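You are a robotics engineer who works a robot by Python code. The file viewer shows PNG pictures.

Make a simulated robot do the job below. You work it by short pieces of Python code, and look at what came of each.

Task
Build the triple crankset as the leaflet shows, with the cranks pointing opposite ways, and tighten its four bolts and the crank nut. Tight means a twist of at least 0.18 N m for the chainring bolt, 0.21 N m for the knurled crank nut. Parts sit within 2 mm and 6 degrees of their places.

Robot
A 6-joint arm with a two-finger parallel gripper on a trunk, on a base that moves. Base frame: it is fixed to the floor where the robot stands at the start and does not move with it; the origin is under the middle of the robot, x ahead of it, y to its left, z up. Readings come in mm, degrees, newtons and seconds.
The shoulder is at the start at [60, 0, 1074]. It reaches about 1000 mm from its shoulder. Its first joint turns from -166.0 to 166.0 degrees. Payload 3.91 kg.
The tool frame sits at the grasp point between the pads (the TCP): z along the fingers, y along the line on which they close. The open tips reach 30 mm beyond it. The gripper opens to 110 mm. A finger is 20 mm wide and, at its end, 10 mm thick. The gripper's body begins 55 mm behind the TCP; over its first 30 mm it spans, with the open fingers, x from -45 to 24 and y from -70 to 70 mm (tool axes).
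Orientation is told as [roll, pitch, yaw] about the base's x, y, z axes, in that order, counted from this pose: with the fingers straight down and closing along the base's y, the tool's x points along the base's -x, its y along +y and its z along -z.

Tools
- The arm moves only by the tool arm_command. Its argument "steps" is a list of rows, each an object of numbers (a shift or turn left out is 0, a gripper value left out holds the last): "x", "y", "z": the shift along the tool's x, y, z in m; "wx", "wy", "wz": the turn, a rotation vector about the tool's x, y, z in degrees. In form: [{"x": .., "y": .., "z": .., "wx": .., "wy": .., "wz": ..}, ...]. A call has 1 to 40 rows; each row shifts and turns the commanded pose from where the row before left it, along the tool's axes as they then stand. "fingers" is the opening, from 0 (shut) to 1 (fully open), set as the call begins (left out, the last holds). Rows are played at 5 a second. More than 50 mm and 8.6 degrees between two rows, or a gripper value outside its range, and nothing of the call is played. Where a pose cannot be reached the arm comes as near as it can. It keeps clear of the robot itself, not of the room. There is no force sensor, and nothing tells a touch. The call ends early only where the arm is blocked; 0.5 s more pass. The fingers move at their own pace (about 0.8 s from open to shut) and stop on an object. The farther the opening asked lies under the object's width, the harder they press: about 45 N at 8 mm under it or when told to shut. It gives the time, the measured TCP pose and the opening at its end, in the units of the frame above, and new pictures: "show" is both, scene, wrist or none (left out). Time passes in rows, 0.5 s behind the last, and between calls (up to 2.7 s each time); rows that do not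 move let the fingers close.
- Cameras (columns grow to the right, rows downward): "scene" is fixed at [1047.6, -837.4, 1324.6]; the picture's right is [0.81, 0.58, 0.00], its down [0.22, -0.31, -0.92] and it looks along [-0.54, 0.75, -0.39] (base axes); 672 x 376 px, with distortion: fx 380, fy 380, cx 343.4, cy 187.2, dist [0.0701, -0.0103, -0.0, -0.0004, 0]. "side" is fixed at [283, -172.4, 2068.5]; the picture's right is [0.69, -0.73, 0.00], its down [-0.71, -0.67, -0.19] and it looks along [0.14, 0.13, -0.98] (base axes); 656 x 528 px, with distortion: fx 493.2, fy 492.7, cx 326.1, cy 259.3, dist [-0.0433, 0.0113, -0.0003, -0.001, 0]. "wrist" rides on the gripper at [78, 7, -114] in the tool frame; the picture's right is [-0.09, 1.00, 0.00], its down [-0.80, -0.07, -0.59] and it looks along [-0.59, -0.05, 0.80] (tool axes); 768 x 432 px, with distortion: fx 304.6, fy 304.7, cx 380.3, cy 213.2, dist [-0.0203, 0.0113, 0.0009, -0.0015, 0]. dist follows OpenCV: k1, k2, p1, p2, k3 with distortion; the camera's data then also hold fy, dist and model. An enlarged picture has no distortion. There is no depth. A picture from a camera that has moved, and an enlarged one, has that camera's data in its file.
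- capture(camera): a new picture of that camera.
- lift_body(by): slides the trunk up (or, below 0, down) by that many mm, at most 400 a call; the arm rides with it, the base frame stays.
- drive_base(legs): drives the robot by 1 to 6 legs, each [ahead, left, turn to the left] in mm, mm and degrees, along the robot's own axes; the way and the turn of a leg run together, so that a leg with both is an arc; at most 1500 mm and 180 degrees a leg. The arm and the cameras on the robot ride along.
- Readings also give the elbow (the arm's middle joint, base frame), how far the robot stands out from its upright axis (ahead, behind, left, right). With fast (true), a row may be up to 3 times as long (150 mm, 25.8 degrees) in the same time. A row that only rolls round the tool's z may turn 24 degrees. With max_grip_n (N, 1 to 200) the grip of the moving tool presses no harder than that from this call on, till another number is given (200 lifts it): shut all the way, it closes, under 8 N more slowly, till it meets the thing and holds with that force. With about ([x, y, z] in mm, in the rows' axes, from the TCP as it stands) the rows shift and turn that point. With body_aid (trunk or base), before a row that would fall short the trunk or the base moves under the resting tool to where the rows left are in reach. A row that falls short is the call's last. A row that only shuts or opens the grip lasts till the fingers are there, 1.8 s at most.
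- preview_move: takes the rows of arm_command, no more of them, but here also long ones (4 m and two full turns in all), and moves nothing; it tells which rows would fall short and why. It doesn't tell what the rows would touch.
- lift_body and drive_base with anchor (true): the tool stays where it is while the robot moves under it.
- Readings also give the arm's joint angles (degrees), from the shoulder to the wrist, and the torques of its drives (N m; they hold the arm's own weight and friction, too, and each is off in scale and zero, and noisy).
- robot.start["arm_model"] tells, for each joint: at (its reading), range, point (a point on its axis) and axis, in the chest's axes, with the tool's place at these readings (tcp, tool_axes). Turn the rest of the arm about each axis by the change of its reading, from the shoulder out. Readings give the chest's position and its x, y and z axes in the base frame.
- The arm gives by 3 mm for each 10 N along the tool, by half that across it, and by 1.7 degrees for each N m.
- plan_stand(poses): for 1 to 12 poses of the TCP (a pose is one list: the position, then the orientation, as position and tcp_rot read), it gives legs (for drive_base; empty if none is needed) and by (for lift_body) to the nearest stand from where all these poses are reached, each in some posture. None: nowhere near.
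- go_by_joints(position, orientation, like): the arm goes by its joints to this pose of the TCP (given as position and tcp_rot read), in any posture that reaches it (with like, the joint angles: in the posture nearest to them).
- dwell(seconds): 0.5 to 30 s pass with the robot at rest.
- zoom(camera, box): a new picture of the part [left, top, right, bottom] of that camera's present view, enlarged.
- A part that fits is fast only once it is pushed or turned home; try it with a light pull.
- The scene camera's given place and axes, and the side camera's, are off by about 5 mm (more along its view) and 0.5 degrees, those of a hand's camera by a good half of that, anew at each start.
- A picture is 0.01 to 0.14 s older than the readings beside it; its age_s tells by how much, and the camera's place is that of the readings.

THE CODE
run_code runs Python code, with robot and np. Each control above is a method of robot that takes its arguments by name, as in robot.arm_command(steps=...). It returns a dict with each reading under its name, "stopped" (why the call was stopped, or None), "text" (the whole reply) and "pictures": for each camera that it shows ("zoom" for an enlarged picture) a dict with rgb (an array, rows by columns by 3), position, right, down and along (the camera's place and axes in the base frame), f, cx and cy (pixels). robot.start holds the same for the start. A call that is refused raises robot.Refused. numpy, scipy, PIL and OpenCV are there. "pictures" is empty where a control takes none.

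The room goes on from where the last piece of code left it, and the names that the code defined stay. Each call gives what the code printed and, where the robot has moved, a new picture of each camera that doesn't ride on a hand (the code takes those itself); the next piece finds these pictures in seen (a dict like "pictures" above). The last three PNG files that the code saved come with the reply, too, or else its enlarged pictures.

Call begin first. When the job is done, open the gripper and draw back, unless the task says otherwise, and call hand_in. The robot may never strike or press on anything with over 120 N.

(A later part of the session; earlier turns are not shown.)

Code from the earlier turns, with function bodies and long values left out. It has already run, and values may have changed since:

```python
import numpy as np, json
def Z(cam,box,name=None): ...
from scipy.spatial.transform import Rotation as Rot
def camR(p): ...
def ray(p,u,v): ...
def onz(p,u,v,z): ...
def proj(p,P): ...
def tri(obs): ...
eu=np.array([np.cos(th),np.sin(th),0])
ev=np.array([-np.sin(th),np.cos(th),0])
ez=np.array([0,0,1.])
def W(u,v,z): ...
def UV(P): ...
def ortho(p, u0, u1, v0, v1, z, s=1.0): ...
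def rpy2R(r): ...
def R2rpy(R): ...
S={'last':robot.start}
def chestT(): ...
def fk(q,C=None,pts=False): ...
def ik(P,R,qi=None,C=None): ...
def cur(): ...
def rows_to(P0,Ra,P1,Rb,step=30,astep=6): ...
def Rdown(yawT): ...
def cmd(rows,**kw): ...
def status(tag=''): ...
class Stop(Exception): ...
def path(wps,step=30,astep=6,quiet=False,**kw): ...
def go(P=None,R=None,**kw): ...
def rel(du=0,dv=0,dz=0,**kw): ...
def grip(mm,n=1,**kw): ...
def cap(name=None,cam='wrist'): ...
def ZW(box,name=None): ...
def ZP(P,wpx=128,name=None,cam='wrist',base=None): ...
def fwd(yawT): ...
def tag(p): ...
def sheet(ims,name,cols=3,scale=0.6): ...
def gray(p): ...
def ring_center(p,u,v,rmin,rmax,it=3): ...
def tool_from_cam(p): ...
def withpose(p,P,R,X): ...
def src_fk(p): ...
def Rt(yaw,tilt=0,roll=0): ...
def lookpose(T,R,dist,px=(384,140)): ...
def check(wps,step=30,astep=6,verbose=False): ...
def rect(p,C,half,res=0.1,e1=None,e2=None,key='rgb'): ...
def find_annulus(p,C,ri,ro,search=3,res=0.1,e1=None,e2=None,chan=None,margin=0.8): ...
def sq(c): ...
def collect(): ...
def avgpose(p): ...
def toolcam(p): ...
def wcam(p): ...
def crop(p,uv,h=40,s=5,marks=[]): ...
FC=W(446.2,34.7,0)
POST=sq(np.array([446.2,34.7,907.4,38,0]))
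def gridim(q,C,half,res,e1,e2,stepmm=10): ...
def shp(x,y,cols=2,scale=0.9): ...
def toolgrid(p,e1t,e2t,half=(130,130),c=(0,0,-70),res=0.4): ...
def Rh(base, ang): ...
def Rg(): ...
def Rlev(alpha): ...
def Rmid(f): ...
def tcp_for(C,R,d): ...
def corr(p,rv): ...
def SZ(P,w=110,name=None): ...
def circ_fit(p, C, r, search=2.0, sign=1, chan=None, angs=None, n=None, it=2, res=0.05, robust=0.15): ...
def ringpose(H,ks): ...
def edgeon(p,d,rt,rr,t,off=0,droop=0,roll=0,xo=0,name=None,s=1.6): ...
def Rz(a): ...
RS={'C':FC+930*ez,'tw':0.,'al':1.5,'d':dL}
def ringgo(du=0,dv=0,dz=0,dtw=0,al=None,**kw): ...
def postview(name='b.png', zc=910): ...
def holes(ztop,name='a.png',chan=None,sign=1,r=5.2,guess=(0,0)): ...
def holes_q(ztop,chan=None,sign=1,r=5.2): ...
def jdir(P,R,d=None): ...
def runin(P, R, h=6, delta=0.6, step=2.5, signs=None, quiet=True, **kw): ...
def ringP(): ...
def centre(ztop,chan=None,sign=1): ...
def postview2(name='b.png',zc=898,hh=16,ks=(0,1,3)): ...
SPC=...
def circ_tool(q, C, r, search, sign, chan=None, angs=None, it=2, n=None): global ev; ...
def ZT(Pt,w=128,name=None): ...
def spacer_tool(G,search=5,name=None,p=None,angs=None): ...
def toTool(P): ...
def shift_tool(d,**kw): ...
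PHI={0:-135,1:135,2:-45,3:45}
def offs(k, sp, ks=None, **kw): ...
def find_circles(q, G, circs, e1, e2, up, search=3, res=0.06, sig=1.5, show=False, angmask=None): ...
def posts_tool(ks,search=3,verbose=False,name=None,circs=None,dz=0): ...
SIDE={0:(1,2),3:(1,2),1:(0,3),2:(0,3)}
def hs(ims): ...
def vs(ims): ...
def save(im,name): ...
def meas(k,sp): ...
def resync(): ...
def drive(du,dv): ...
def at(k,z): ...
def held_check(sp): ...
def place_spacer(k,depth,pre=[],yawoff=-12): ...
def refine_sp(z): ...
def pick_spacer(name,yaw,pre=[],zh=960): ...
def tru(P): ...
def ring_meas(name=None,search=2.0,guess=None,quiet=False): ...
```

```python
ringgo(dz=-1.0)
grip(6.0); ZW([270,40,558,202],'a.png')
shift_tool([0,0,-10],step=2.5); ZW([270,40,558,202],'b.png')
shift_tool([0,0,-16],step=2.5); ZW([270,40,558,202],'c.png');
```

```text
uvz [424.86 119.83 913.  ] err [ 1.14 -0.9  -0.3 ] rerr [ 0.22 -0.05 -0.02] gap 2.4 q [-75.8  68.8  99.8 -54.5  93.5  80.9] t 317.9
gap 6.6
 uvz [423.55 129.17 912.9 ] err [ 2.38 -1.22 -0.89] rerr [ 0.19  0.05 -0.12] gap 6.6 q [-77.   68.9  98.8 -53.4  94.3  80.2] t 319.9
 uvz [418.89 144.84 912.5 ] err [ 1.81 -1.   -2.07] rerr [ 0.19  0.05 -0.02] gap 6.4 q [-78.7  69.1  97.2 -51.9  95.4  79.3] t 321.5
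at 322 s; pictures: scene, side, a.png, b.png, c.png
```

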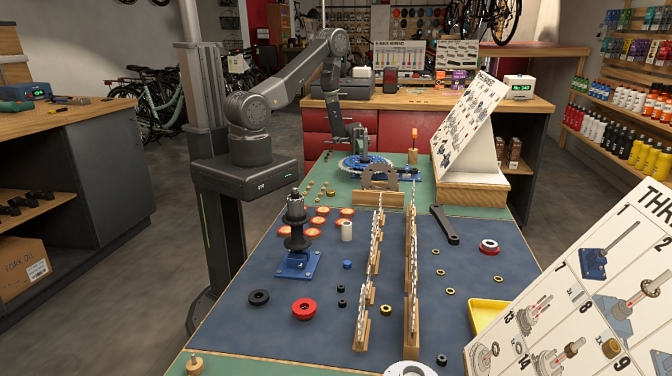

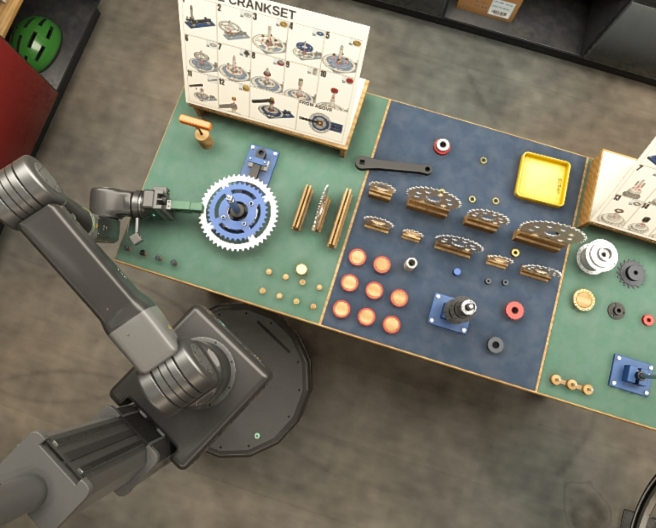

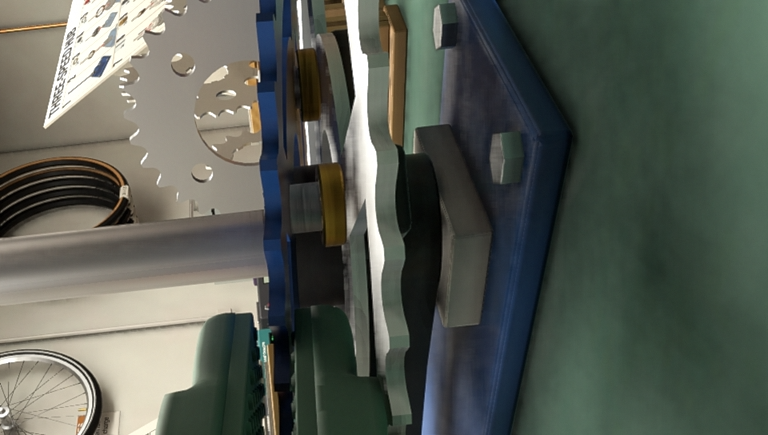

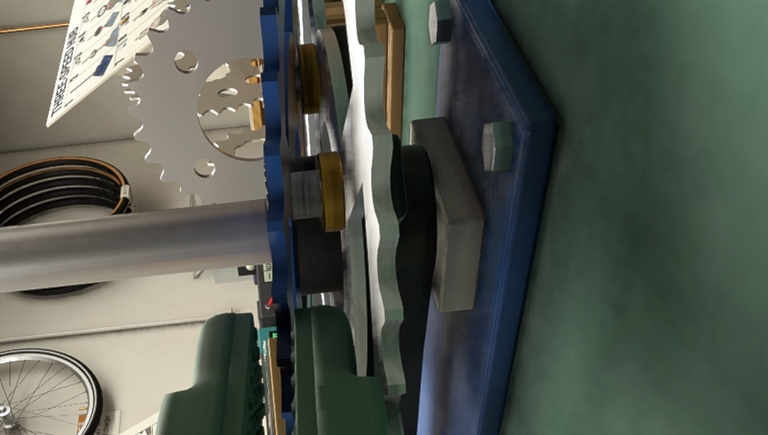

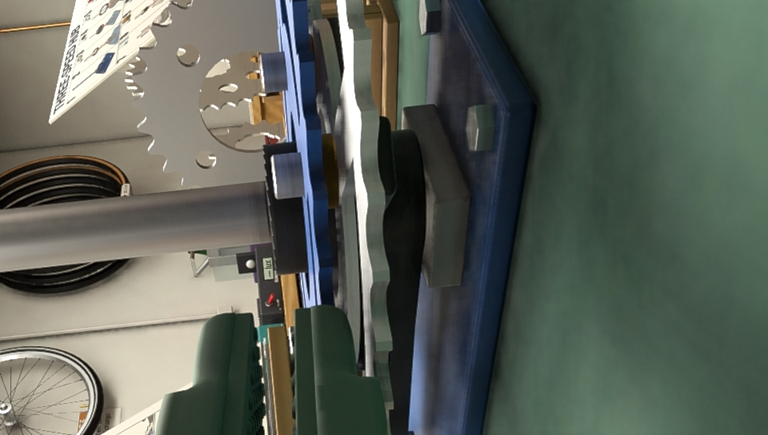

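```python
go(S['P']-20*S['R'][:,2]+4*ez,step=8)
postview2('b.png',zc=900,hh=12); SZ(FC+900*ez,110,'a.png');
```

```text
uvz [412.08 166.35 917.6 ] err [ 0.12  1.2  -1.95] rerr [ 0.19  0.05 -0.02] gap 6.4 q [-81.1  68.8  95.2 -49.7  97.3  78. ] t 322.5
at 323 s; pictures: scene, side, b.png, a.png
```

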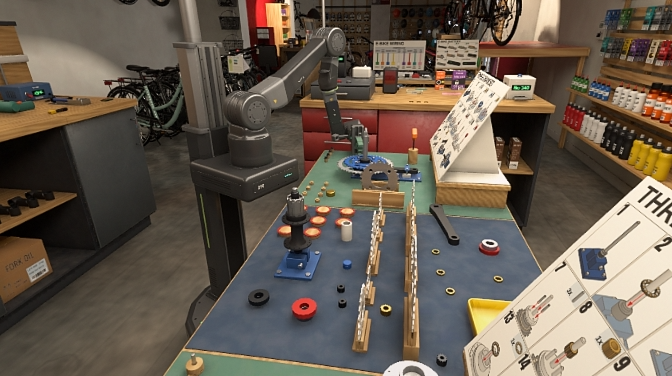

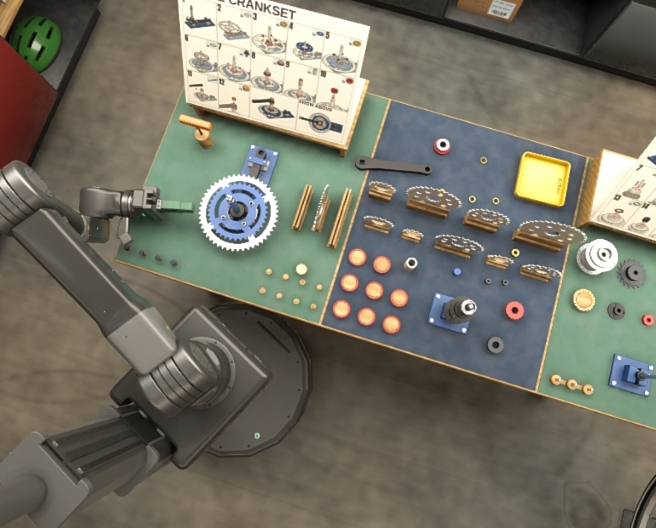

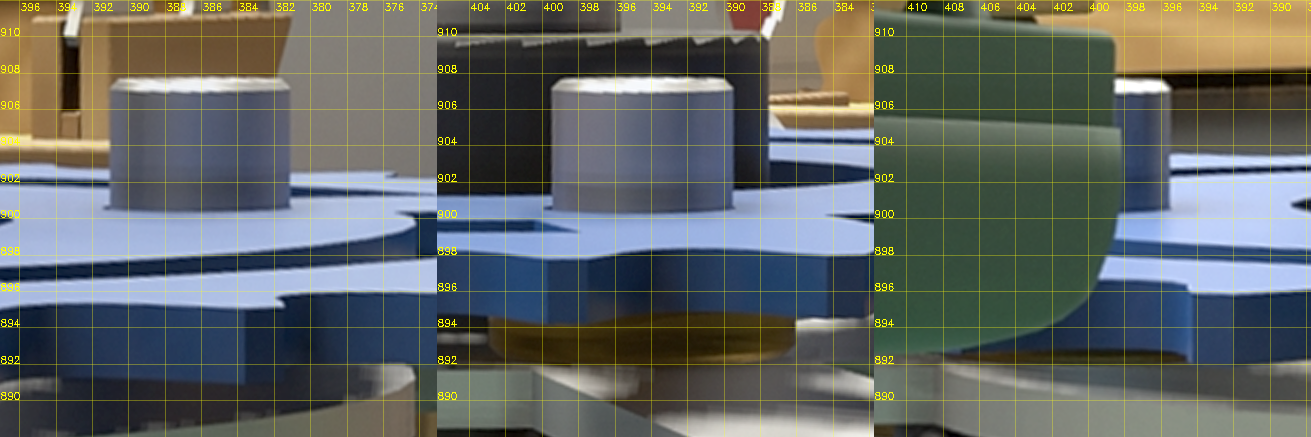

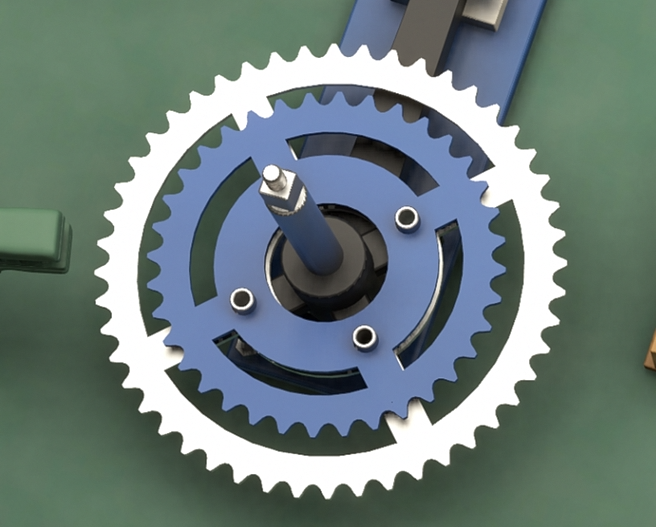

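```python
path([(S['P']+60*ez,None),(W(400,170,1090),Rmid(0.5)),(W(420,45,1170),Rt(0))],step=20,astep=6)
r=drive(1,-345)
grip(60)
go(W(600,-450,1100),Rt(0)); m1=tag(ZP(W(620,-480,900),330))
go(W(690,-450,1090),Rt(0)); m2=tag(ZP(W(620,-480,900),420))
q=wcam(m2); print(UV(q['position']))
save(gridim(q,W(630,-500,960),(170,50),0.26,-ev,-eu,10),'a.png')
save(gridim(wcam(m1),W(609,-480,930),(150,80),0.3,-ev,-ez,10),'b.png')
for n in 'DEF':
    C,sc=find_annulus(q,W(*SPC[n],855.3),5.85,8,search=10); print(n,UV(C),sc); SPC[n]=tuple(UV(C)[:2]) if sc>0.6 else SPC[n]
```

```text
uvz [ 421.85   44.19 1167.9 ] err [ 1.85 -0.81 -2.1 ] rerr [ 0.4 -0.  -0.1] gap 6.4 q [-43.8  10.6  92.8   0.4  76.5  18.1] t 326.8
None
base uv [   0.62 -328.75    0.  ] 0.6
 uvz [ 424.44 -299.35 1167.8 ] err [-0.59  0.13  0.24] rerr [0.04 0.04 0.1 ] gap 6.4 q [-43.9  10.6  92.8   0.2  76.5  18.3] t 329.1
gap 59.5
 uvz [ 599.46 -450.11 1100.3 ] err [-0.54 -0.11  0.3 ] rerr [ 0.2 -0.  -0.2] gap 59.5 q [-22.5  36.5  68.7   0.2  74.9  -3.2] t 332.1
 uvz [ 691.65 -452.12 1091.4 ] err [ 1.65 -2.12  1.4 ] rerr [ 0.2  0.1 -0.3] gap 59.5 q [-22.9  48.5  49.3   0.1  82.2  -2.7] t 333.7
[ 612.03 -443.65 1205.52]
D [ 668.65 -521.21  855.3 ] 0.9335949420928955
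E [ 682.49 -580.57  855.3 ] 0.921759307384491
F [ 663.43 -441.92  855.3 ] 0.9395864009857178
at 334 s; pictures: scene, side, a.png, b.png
```

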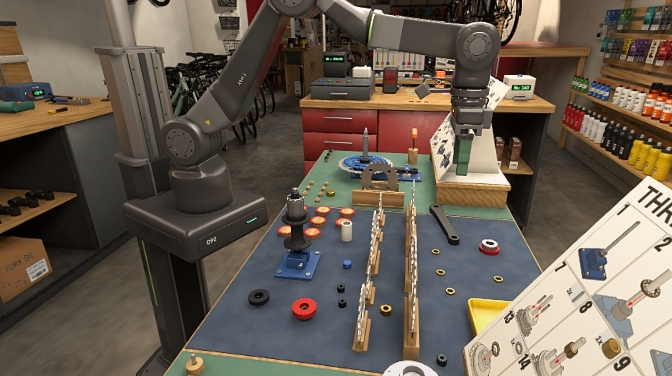

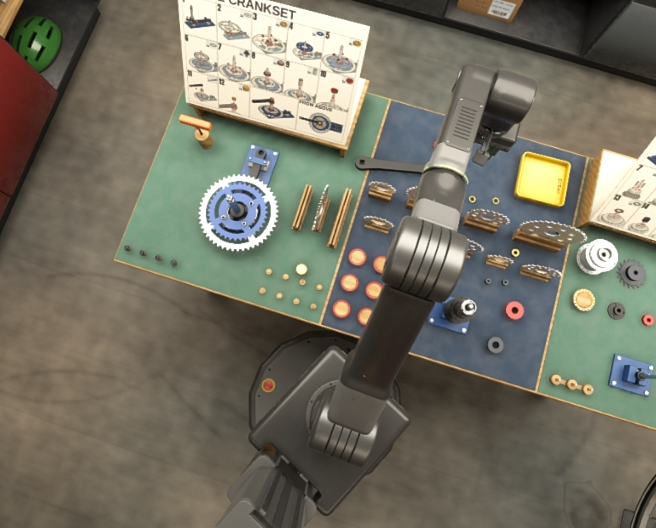

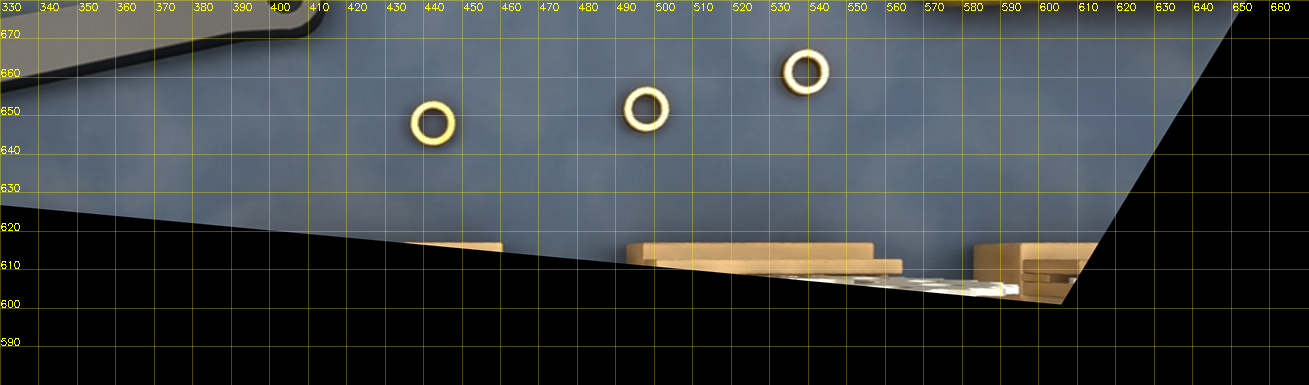

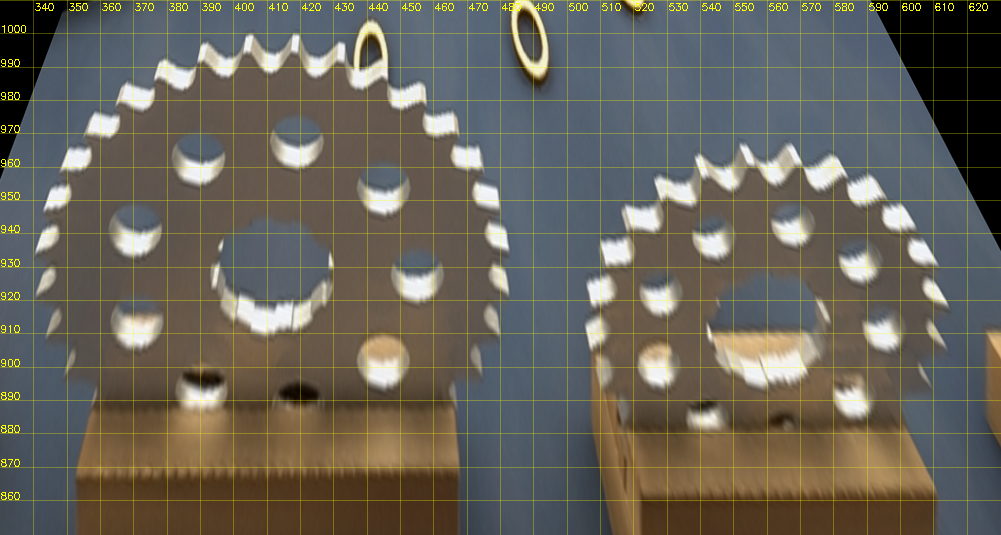

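```python
grip(34,max_grip_n=25)
go(W(*SPC['F'],1085),Rt(25)); go(tru(W(*SPC['F'],950)),step=15)
ZP(W(630,-440,980),110,'a.png',cam='scene'); cap('b.png');
```

```text
gap 33.8
 uvz [ 663.68 -442.37 1084.9 ] err [ 0.25 -0.45 -0.1 ] rerr [0.09 0.04 0.2 ] gap 33.8 q [-23.6  44.9  56.8   0.1  78.2 -27.5] t 336.9
 uvz [ 662.6  -441.17  951.3 ] err [-0.55 -0.74  1.15] rerr [ 0.04 -0.09  0.1 ] gap 33.8 q [-23.8  53.3  64.7   0.1  61.9 -27.1] t 339.3
at 339 s; pictures: scene, side, a.png, b.png
```

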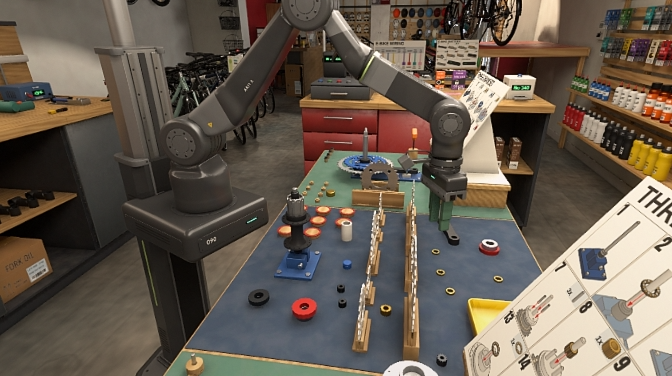

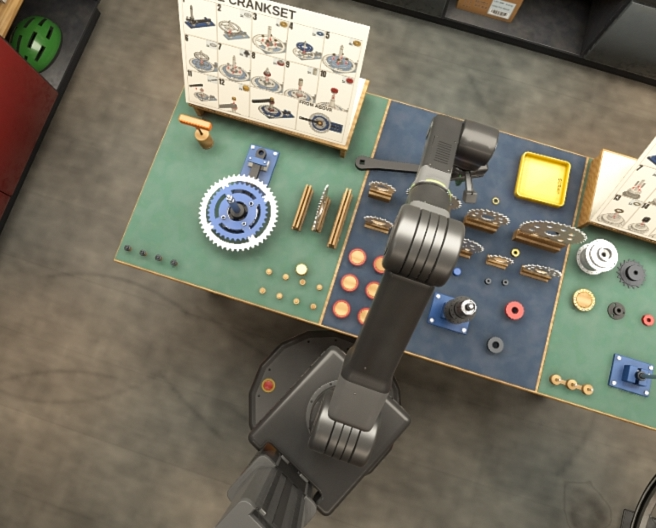

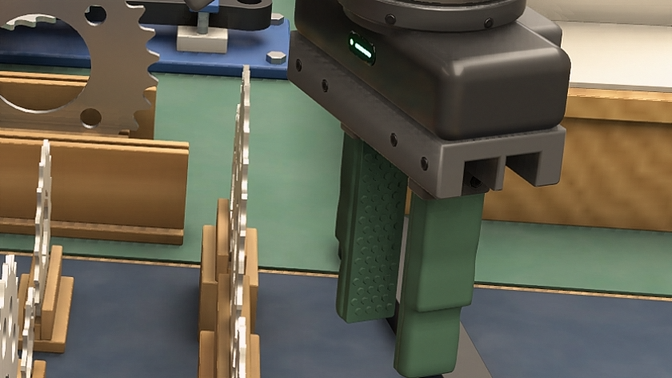

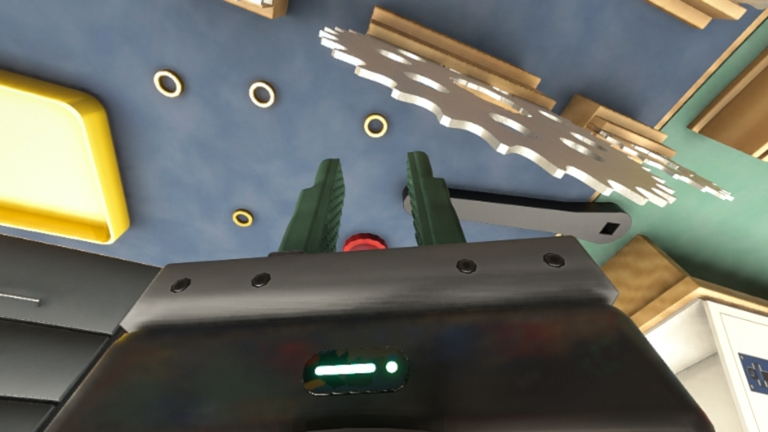

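```python
r_=spacer_tool(toTool(W(*SPC['F'],855.3)),search=6); print(r_[:5]); C=r_[0]
shift_tool([C[0],C[1],C[2]-68],step=10)
r_=spacer_tool(np.array([0,0,68.]),search=4); print(r_[:5]); C=r_[1]
Pa,Ra_=avgpose(r_[5]); Fw=Pa+Ra_@C; print(UV(Fw))
shift_tool([C[0],C[1],C[2]-40],step=8)
ZP(W(630,-440,960),110,'a.png',cam='scene'); cap('b.png');
```

```text
(array([ 0.63,  0.02, 96.  ]), array([ 0.22, -0.03, 97.12]), 0.96, np.float64(7.94), np.float64(5.817))
 uvz [ 662.69 -441.44  922.4 ] err [ 0.12 -0.75  0.25] rerr [0.09 0.04 0.1 ] gap 33.8 q [-23.8  55.6  65.5   0.1  58.8 -27.1] t 340.3
(array([ 0.13, -0.38, 68.  ]), array([ 0.36, -0.36, 67.48]), 0.94, np.float64(8.001), np.float64(5.868))
[ 662.06 -440.96  854.04]
 uvz [ 661.66 -441.71  895.5 ] err [-0.73 -0.55  0.83] rerr [ 0.04 -0.09  0.1 ] gap 33.8 q [-23.7  58.   66.    0.1  55.9 -27.2] t 341.5
at 341 s; pictures: scene, side, a.png, b.png
```

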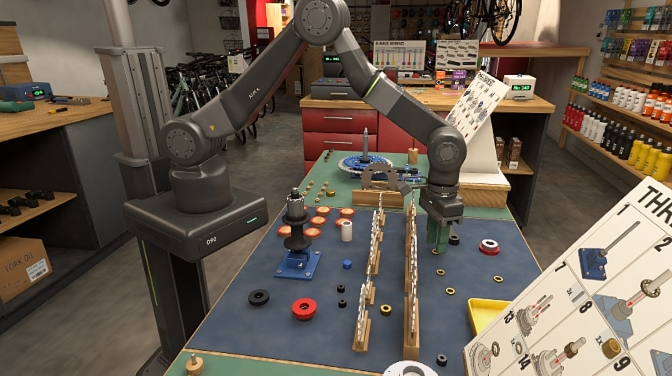

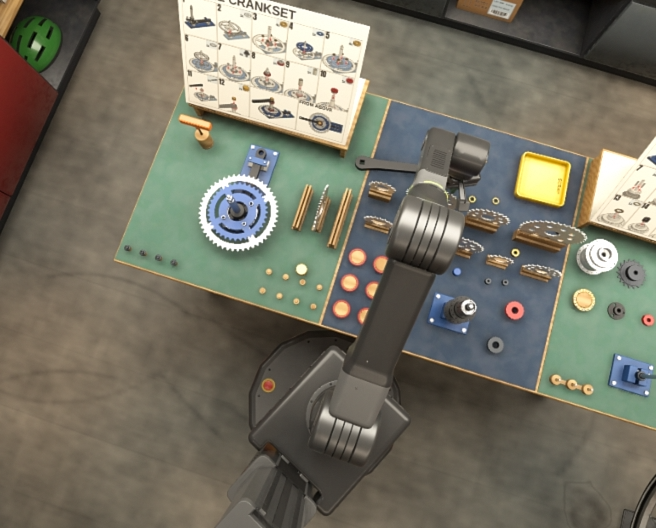

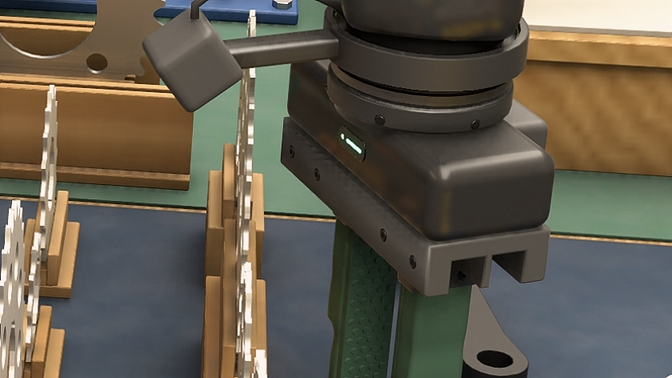

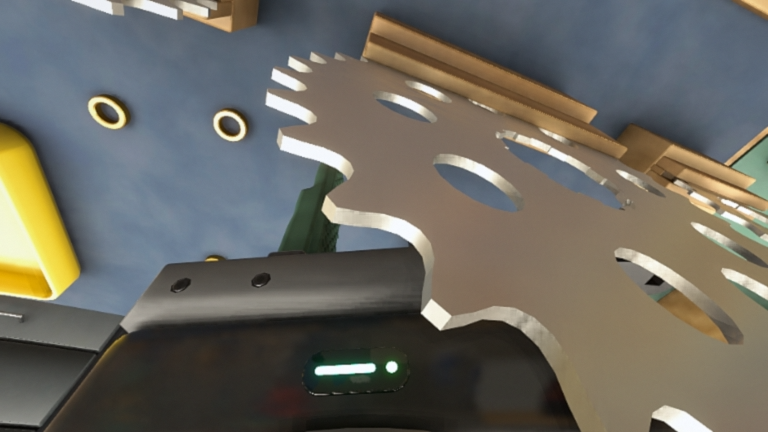

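```python
b=tag(cap()); q=wcam(b); Pa,Ra_=avgpose(b)
for uv in [(283,135),(330,208),(435,315),(665,412)]:
    o,d=ray(q,*uv)
    for uu in (605,608):
        Pt=o+d*(uu-o@eu)/(d@eu); print(uv,uu,UV(Pt),'tool',Ra_.T@(Pt-Pa),'at mat',(Ra_.T@(Pt-Pa))[2]-14.5)
# use a neighbouring spacer as the height gauge
r_=spacer_tool(toTool(W(*SPC['D'],855.3)),search=5); print(r_[:5])
```

```text
(283, 135) 605 [ 605.   -473.8   970.46] tool [ 64.67  -4.96 -75.96] at mat -90.4584553764872
(283, 135) 608 [ 608.   -474.83  964.37] tool [ 62.4   -7.16 -69.87] at mat -84.36808519362512
(330, 208) 605 [ 605.   -465.67  983.39] tool [ 61.21   2.4  -88.89] at mat -103.38539947237112
(330, 208) 608 [ 608.   -465.42  979.32] tool [ 58.39   1.35 -84.82] at mat -99.3175596943159
(435, 315) 605 [ 605.   -455.23  993.94] tool [ 56.77  11.86 -99.43] at mat -113.93074955508526
(435, 315) 608 [ 608.   -453.35  991.52] tool [ 53.27  12.29 -97.01] at mat -111.51281953245424
(665, 412) 605 [ 605.   -433.82  998.72] tool [  47.7    31.25 -104.2 ] at mat -118.69849352100859
(665, 412) 608 [ 608.   -428.59  997.05] tool [  42.77   34.72 -102.53] at mat -117.02651761265929
(array([ 28.54, -73.65,  40.15]), array([ 28.34, -73.98,  40.76]), 0.98, np.float64(7.95), np.float64(5.826))
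at 341 s; pictures: 678_zoom.png
```

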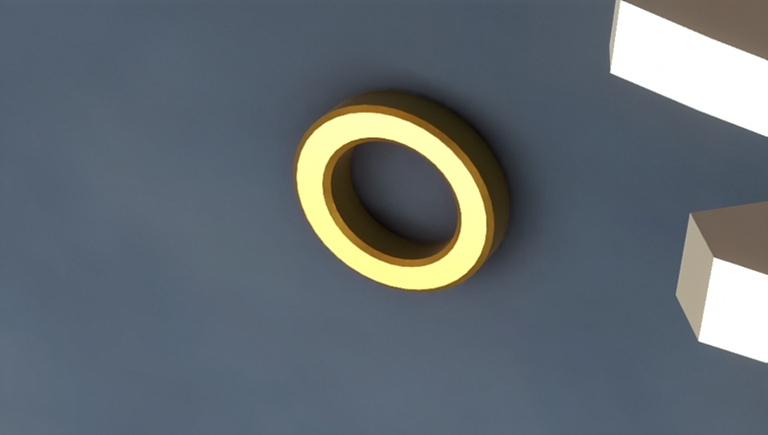

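```python
G=r_[1].copy(); shift_tool([0,0,G[2]-27.5],step=4,quiet=True); G[2]=27.5
for i in range(5):
    r_=spacer_tool(G,search=3); G=r_[1].copy(); print(G,r_[2],S['last']['joint torques'][1])
    if 25.1<G[2]<26.2: break
    shift_tool([0,0,(G[2]-25.6)*0.9 if G[2]>25.1 else -1],quiet=True); G[2]=25.7
z0=G[2]
grip(0,n=5); rel(dz=60,step=10); 
r_=spacer_tool(np.array([0,0,25.7]),search=4); print('held',r_[1],r_[2:5],S['last']['finger_gap']); S['held']=r_[5]['rgb']
z=r_[1][2] if r_[2]>0.75 else z0
S['sp']=np.array([r_[0][0],0,z+4.5]); refine_sp(z); save(S['held'],'a.png')
rel(dz=1090-S['P'][2],step=20)
```

```text
[ 27.61 -72.91  26.78] 0.97 -26.07
[ 27.85 -73.3   25.78] 0.81 -26.52
gap 15.6
 uvz [ 662.92 -441.88  939.8 ] err [ 0.52 -0.72 -0.55] rerr [0.  0.  0.1] gap 15.6 q [-23.7  54.2  65.    0.   60.8 -27.2] t 346.8
held [-0.41  0.09 25.67] (0.46, np.float64(7.965), np.float64(5.869)) 15.6
sp [-0.47  0.09 30.28] 2.994476556777954
 uvz [ 661.13 -442.56 1089.3 ] err [-1.27 -1.41 -0.7 ] rerr [0.  0.  0.1] gap 15.6 q [-23.6  44.6  56.8   0.   78.6 -27.2] t 348.9
at 349 s; pictures: scene, side, a.png
```

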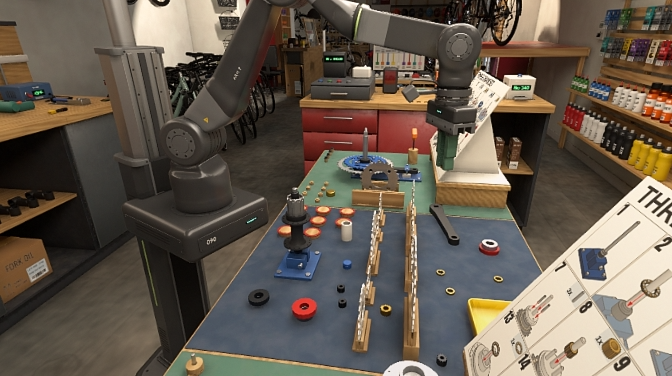

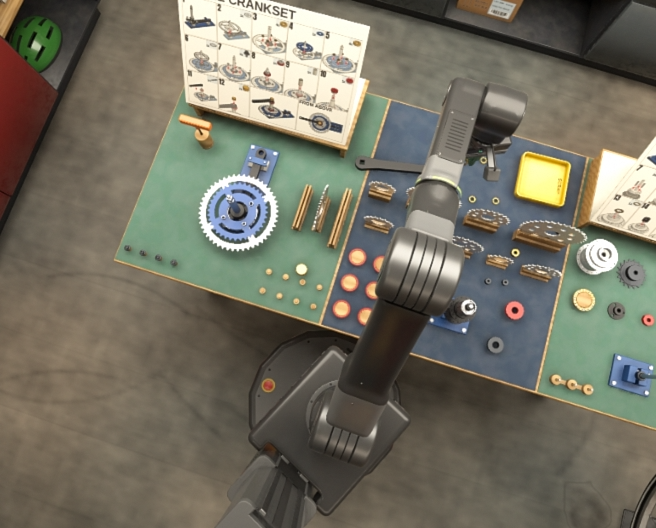

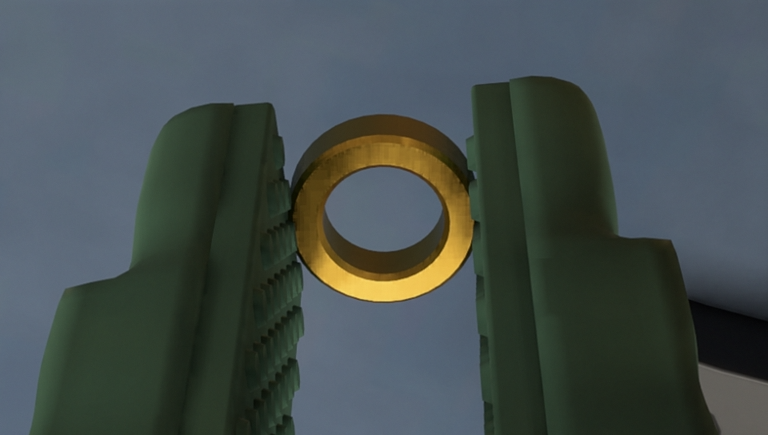

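```python
place_spacer(3,7.0,pre=[(W(500,-200,1100),Rt(30))])
```

```text
slip [-0.02 -0.01  0.  ] 2.98
hover [ 1.33  0.54 -0.  ] 37.294493790980766 (array([ 0.9 , -0.48, -0.29, -0.  ]), np.float64(0.0012619931197832557), 2)
 align [ 0.56 -1.09] 3.45
 align [ 0.05 -0.07] 1.66
 in [-0.77 -0.31] -3.35 -24.38
slip [-0.03 -0.01  0.  ] 2.25
Traceback (most recent call last):
  File "code75", line 1, in <module>
    place_spacer(3,7.0,pre=[(W(500,-200,1100),Rt(30))])
    ~~~~~~~~~~~~^^^^^^^^^^^^^^^^^^^^^^^^^^^^^^^^^^^^^^^
  File "code58", line 21, in place_spacer
    if not(h<-1.4 and np.linalg.norm(lat)<0.7 and np.linalg.norm(d)<0.5): save(a,'a.png'); raise Stop('not on the post')
                                                                                           ^^^^^^^^^^^^^^^^^^^^^^^^^^^^^
Stop: not on the post
at 358 s; pictures: scene, side, a.png
```

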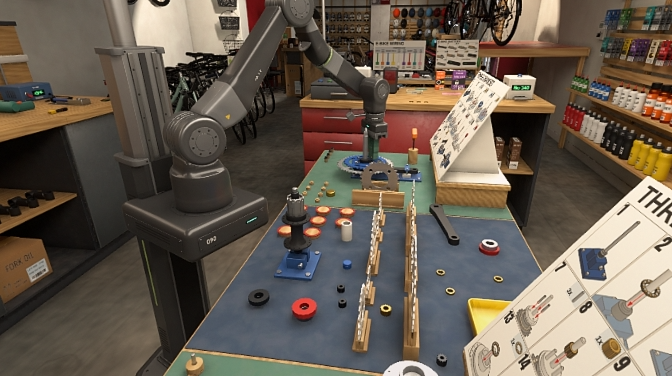

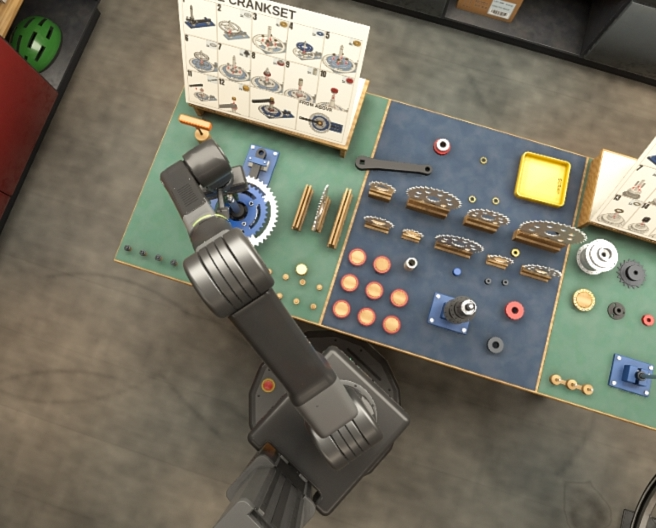

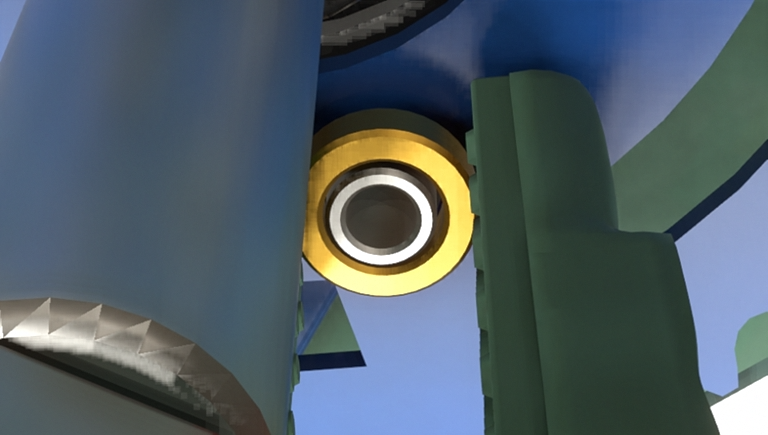

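```python
def finish_spacer(k,depth,a=None):
    sp=S['sp']; lat,h=meas(k,sp)
    shift_tool([lat[0]*0.7,lat[1]*0.7,depth-0.8+h],step=2,quiet=True); lat,h=meas(k,sp); print(' down',lat[:2],round(h,2),S['last']['joint torques'][1])
    grip(24); rel(dz=30,step=10,quiet=True); b=ZT([0,0,55],128)['rgb']; rel(dz=1085-S['P'][2],step=25)
    return b
def place_spacer(k,depth,pre=[],yawoff=-12):
    sp=S['sp']; R=Rt(PHI[k]+yawoff)
    path(pre+[(at(k,1075),R)],astep=8,quiet=True)
    rel(dz=-100,step=20,quiet=True)
    d,cf,a=held_check(sp); assert np.linalg.norm(d)<0.4
    lat,h=offs(k,sp,ks=SIDE[k],search=5); print('hover',lat,round(h,1)); assert S['fit'][2]==2 and S['fit'][1]<0.3
    go(S['P']+S['R']@lat-(h-3.5)*ez,step=12,quiet=True)
    for it in range(7):
        lat,h=meas(k,sp); print(' align',lat[:2],round(h,2)); assert S['fit'][2]==2
        if np.linalg.norm(lat)<0.55 and h<2.6: break
        shift_tool(lat*0.6+np.array([0,0,(h-1.8)*0.8]),quiet=True)
    shift_tool([lat[0]*0.5,lat[1]*0.5,h+2.3],step=1.3,quiet=True)
    for it in range(5):
        lat,h=meas(k,sp); print(' in',lat[:2],round(h,2),S['last']['joint torques'][1])
        if h<-1.2: break
        shift_tool(lat*0.8+np.array([0,0,0.3]),quiet=True)
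    d,cf,a=held_check(sp)
    if not(h<-1.2 and np.linalg.norm(lat)<1.0 and np.linalg.norm(d)<0.5): save(a,'a.png'); print(d); raise Stop('not on the post')
    b=finish_spacer(k,depth); return [S['held'],a,b]
b0=finish_spacer(3,7.0)
pick_spacer('D',0,pre=[(W(500,-200,1100),Rt(20)),(W(*SPC['D'],1090),Rt(0))])
ims=place_spacer(1,7.0,pre=[(W(*SPC['D'],1090),None),(W(500,-200,1100),Rt(70))])
sheet([b0]+ims,'a.png',4,0.45)
```

```text
down [-0.01 -0.53] -5.09 -24.65
gap 23.8
 uvz [ 472.27   62.18 1085.2 ] err [-0.04  1.66  0.2 ] rerr [-0.03 -0.14 -0.2 ] gap 23.8 q [-77.   41.4  63.   -0.1  75.4  18.2] t 362.2
gap 33.6
far [  0.84   1.59 105.25] (0.97, np.float64(8.03), np.float64(5.879))
mid [ 0.51 -0.31 43.69] (0.93, np.float64(8.043), np.float64(5.901))
near [-0.36  0.14 29.54] 0.91
near [ 0.82  0.28 25.47] 0.91
gap 15.4
held [ 0.15  0.12 25.46] (0.48, np.float64(7.982), np.float64(5.872)) 15.4
sp [ 0.15  0.13 29.97] 2.9141781330108643
hover [ 0.87 -0.31  0.  ] 40.2
 align [-0.17  1.08] 1.88
 align [-0.18  1.17] 1.94
 align [-0.21  0.64] 2.28
 align [-0.14 -0.05] 1.71
 in [ 0.12 -0.46] -3.06 -23.1
 down [-0.51 -0.33] -5.62 -23.12
gap 23.4
 uvz [ 419.07   59.83 1085.7 ] err [ 0.35 -0.7   0.7 ] rerr [ 0.02 -0.22 -0.2 ] gap 23.4 q [-81.2  36.7  70.8  -0.1  72.2 -67.4] t 391.8
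at 392 s; pictures: scene, side, a.png
```

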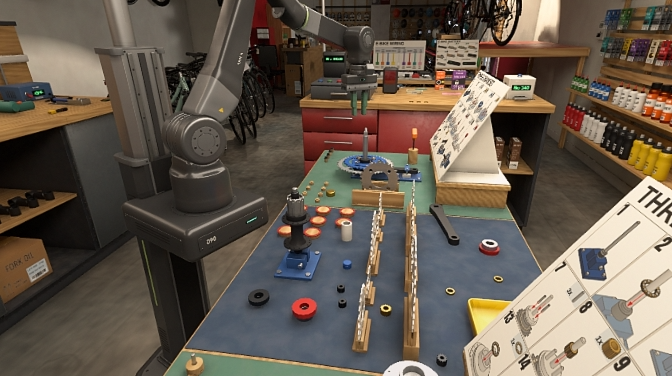

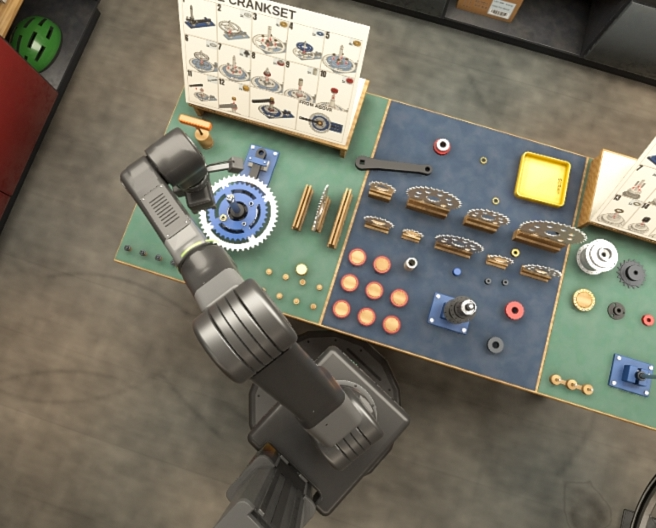

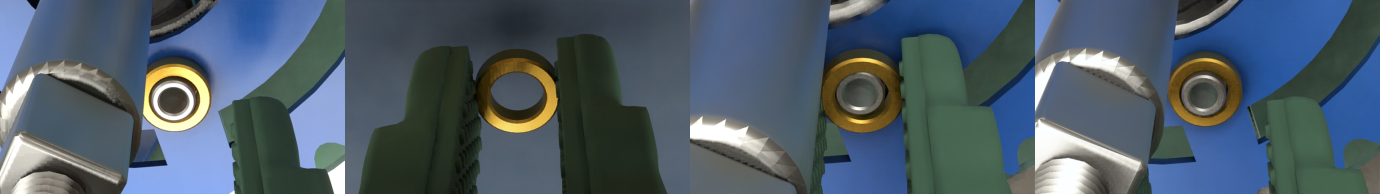

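```python
pick_spacer('E',0,pre=[(W(500,-200,1100),Rt(60)),(W(*SPC['E'],1090),Rt(0))])
ims=place_spacer(2,7.0,pre=[(W(*SPC['E'],1090),None),(W(520,-200,1100),Rt(-30))])
SPC['C']=(781,-525)
pick_spacer('C',0,pre=[(W(520,-200,1100),Rt(-30)),(W(700,-500,1090),Rt(0)),(W(775,-525,1040),None)])
ims+=place_spacer(0,7.0,pre=[(W(775,-525,1040),None),(W(700,-500,1090),None),(W(500,-220,1100),Rt(80)),(W(440,-80,1100),Rt(160))])
sheet(ims,'a.png',3,0.45)
```

```text
gap 33.4
far [  0.48   1.57 105.85] (0.98, np.float64(8.002), np.float64(5.863))
mid [ 0.06 -0.69 44.06] (0.92, np.float64(8.027), np.float64(5.885))
near [ 0.23 -0.03 27.74] 0.91
near [ 0.13  0.13 26.96] 0.88
near [ 0.13  0.48 25.9 ] 0.9
gap 16.0
held [-0.05  0.13 24.95] (0.47, np.float64(8.013), np.float64(5.892)) 16.0
sp [-0.6   0.09 30.4 ] 2.732215404510498
hover [-2.46 -0.07 -0.  ] 38.2
 align [ 2.38 -1.96] 3.22
 align [ 0.51 -0.58] 2.3
 align [ 0.54 -0.51] 2.38
 align [-0.61  0.43] 1.64
 align [-0.1  -0.05] 2.09
 in [0.4  0.33] -2.48 -22.53
 down [0.38 0.36] -6.54 -22.58
gap 23.9
 uvz [ 473.93    6.42 1085.6 ] err [ 1.77 -0.18  0.6 ] rerr [ 0.08  0.05 -0.1 ] gap 23.9 q [-73.2  37.   70.3   0.1  72.6 104.5] t 422.3
gap 33.8
far [ -1.2    1.33 108.21] (0.98, np.float64(8.019), np.float64(5.879))
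mid [ 1.56  0.63 41.35] (0.8, np.float64(8.159), np.float64(5.993))
near [ 0.51 -1.41 29.25] 0.85
near [ 0.32  0.1  26.24] 0.84
near [-0.53  0.28 25.1 ] 0.88
near [-0.34  0.39 26.29] 0.85
near [ 0.15  0.38 25.1 ] 0.87
gap 16.0
held [ 0.77  0.13 24.94] (0.36, np.float64(8.008), np.float64(5.898)) 16.0
sp [ 0.66  0.12 29.6 ] 3.0367422103881836
hover [-0.98 -0.66 -0.  ] 38.5
 align [-0.39 -0.19] 3.05
 align [-0.16  0.72] 2.65
 align [0.32 0.45] 1.51
 align [0.06 0.23] 1.31
 in [-0.02  0.37] -1.77 -20.6
 down [-0.09  0.41] -5.97 -21.24
gap 23.9
 uvz [ 418.46    8.3  1086.3 ] err [-0.11  1.32  1.3 ] rerr [-0.03 -0.14 -0.3 ] gap 23.9 q [ -78.    32.3   78.1   -0.1   69.4 -160.6] t 455.3
at 455 s; pictures: scene, side, a.png
```

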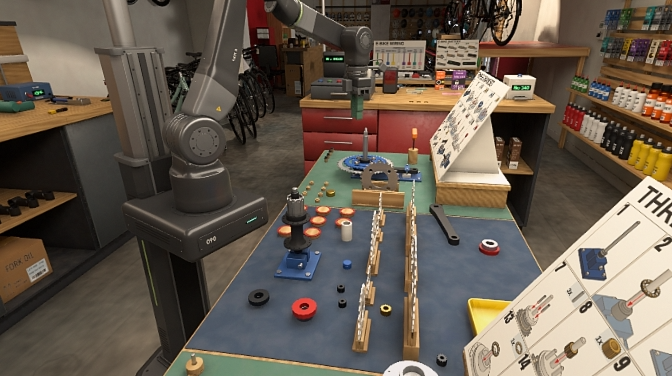

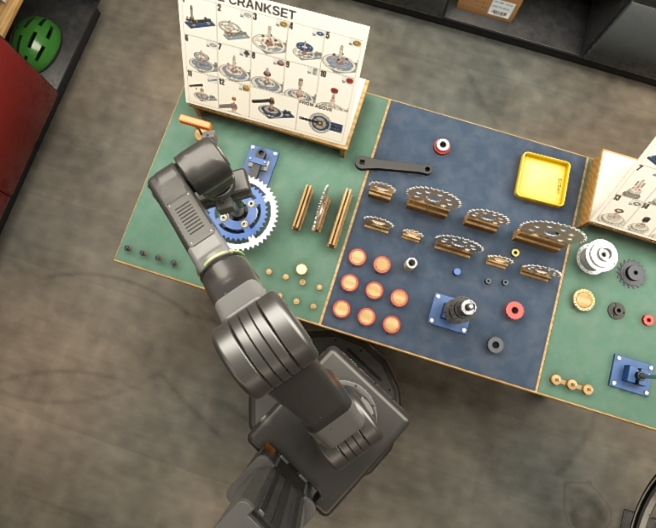

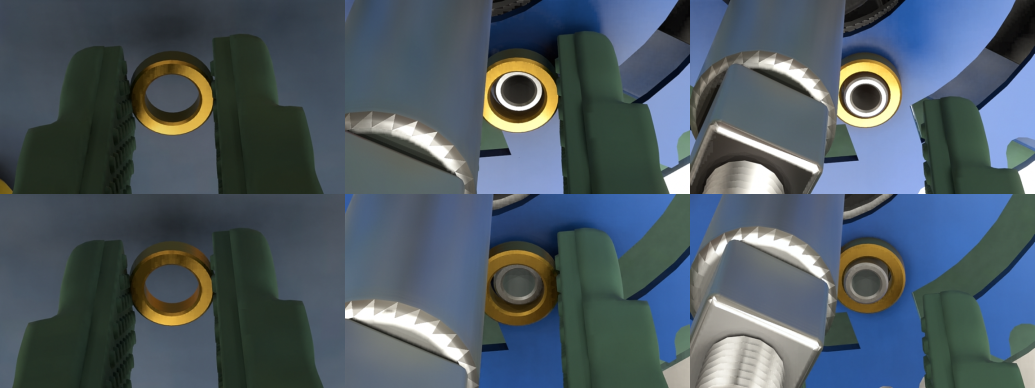

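```python
path([(W(430,-100,1130),Rt(110)),(W(420,-300,1170),Rt(0))],astep=8)
r=drive(-1,345)
grip(70,max_grip_n=200)
v1=lookpose(W(511,-160,915),Rt(-90,25),290,(384,130)); print(UV(v1[0]))
path([(W(480,0,1120),Rt(-60,10)),v1],astep=8); n1=tag(ZP(W(511,-160,925),170))
go(W(490,-160,1070),Rg(),astep=8); n2=tag(ZP(W(500,-160,950),170))
q=wcam(n2); a=gridim(q,W(500,-160,972),(14,35),0.1,ev,eu,2)
b=gridim(wcam(n1),W(511,-159,925),(70,55),0.157,-eu,-ez,10); save(hs([a,b]),'a.png')
```

```text
uvz [ 418.59 -299.7  1171.3 ] err [-1.41  0.3   1.3 ] rerr [ 0.1 -0.1  0.1] gap 23.9 q [-44.4   9.6  93.4   0.1  76.8  18.4] t 461.2
None
base uv [-1.86 10.5   0.  ] 0.1
 uvz [ 416.96   40.58 1171.8 ] err [0.61 0.34 1.12] rerr [0.03 0.   0.01] gap 23.9 q [-44.4   9.6  93.4   0.1  76.8  18.4] t 463.7
gap 69.8
[ 509.9   -69.64 1045.37]
 uvz [ 510.23  -69.74 1045.6 ] err [ 0.33 -0.09  0.23] rerr [-0.2   0.09  0.06] gap 69.8 q [-37.   31.5  96.3 -28.6  60.8 117.1] t 468.1
 uvz [ 489.88 -159.58 1071.  ] err [-0.12  0.42  1.  ] rerr [ 0.29 -0.2   0.28] gap 69.8 q [-13.9  22.3  96.5   4.8  46.5 -15. ] t 471.1
at 471 s; pictures: scene, side, a.png
```

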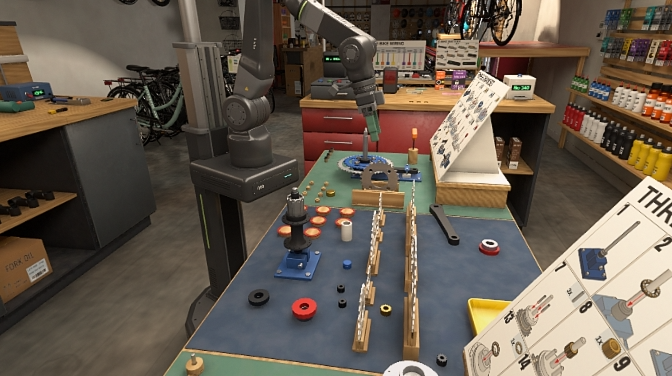

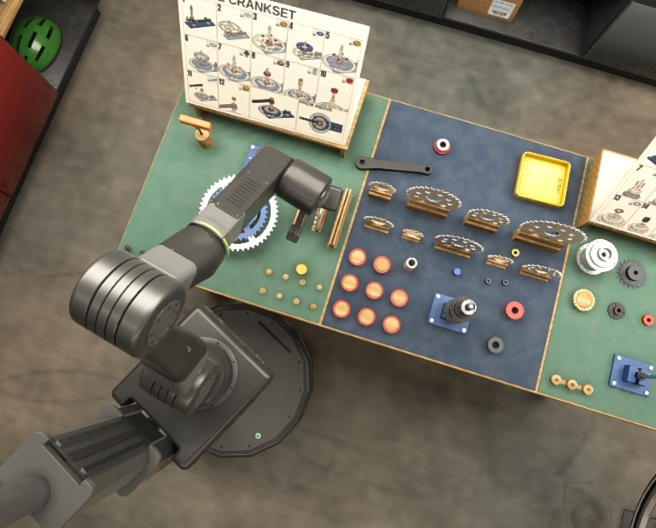

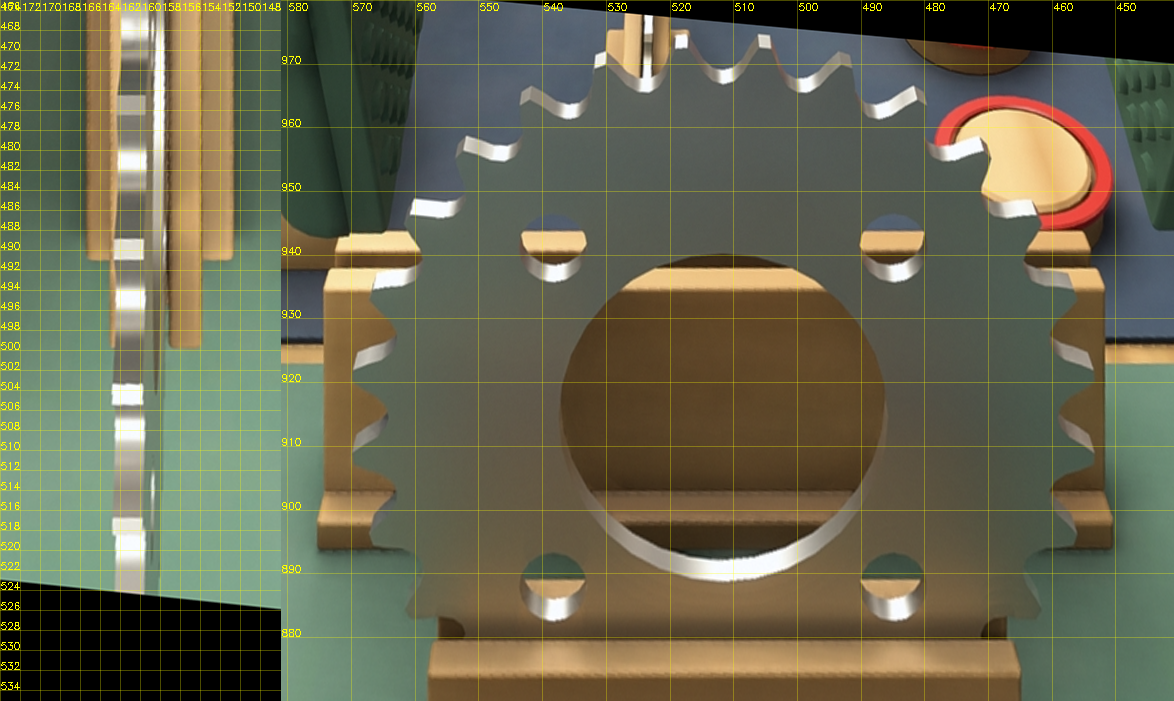

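```python
CS=W(511.4,-161.0,914.1); dS=78.3
Pg=CS-dS*Rg()[:,2]
grip(24)
go(tru(Pg-25*Rg()[:,2]),step=15); 
go(tru(Pg-6*Rg()[:,2]),step=8); go(tru(Pg),step=4)
Pa,Ra_=avgpose(cap()); print('ring in tool',Ra_.T@(CS-Pa))
grip(0,n=4)
rel(dz=10,step=4); rel(dz=50,step=12)
ZP(S['P']+60*S['R'][:,2],112,'a.png',cam='scene')
path([(S['P']+130*ez,None),(W(420,140,1180),None)],step=20)
go(W(420,140,1140),Rmid(.5),step=10,astep=4)
_Rlev=Rlev
def Rlev(al): return Rot.from_rotvec(eu*np.radians(al)).as_matrix()@_Rlev(0)
RS.update(C=FC+1045*ez,tw=0.,al=4.5,d=dS); ringgo(step=10,astep=4)
ringgo(dz=-60,step=12)
SZ(FC+985*ez,110,'b.png');
```

```text
gap 24.4
 uvz [ 486.76 -162.28 1014.8 ] err [ 2.04 -1.03  0.22] rerr [ 0.1  -0.1   0.23] gap 24.4 q [-13.6  27.3 100.6   5.4  37.4 -16.3] t 473.3
 uvz [ 488.28 -161.02  996.8 ] err [ 0.11 -1.1   0.56] rerr [ 0.1  -0.1   0.23] gap 24.4 q [-13.9  29.5 101.1   5.6  34.7 -16.4] t 474.3
 uvz [ 491.71 -160.37  991.5 ] err [ 0.49 -1.06  1.54] rerr [ 0.1  -0.1   0.23] gap 24.4 q [-14.1  30.4 101.    5.6  33.9 -16.2] t 475.0
ring in tool [ 0.6  -0.87 79.33]
gap 2.1
 uvz [ 492.99 -157.77 1000.4 ] err [1.77 1.55 0.44] rerr [-0.19 -0.    0.15] gap 2.2 q [-14.4  29.3 100.8   4.8  35.2 -15.1] t 477.8
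 uvz [ 490.99 -159.57 1050.5 ] err [-0.23 -0.26  0.54] rerr [0.1  0.   0.13] gap 2.1 q [-14.3  24.1  97.9   4.5  43.3 -14.6] t 479.3
 uvz [ 419.85  140.69 1181.4 ] err [-0.15  0.69  1.4 ] rerr [-0.  -0.   0.1] gap 2.1 q [-62.3   7.3  97.1  -9.8  63.7  39.8] t 484.8
 uvz [ 420.88  140.74 1141.2 ] err [0.88 0.74 1.2 ] rerr [-0.18  0.06  0.3 ] gap 2.1 q [-75.4  24.1  99.2 -39.7  84.8  57. ] t 487.7
 uvz [ 426.08  110.76 1052.2 ] err [0.14 0.66 1.27] rerr [-0.13 -0.07  0.24] gap 2.1 q [-75.5  49.2 105.7 -56.7  99.8  70.4] t 490.3
 uvz [426.4 109.6 990.1] err [ 0.46 -0.5  -0.83] rerr [-0.16  0.02  0.24] gap 2.1 q [-75.4  57.4 104.5 -56.   96.   76.3] t 491.6
at 492 s; pictures: scene, side, a.png, b.png
```

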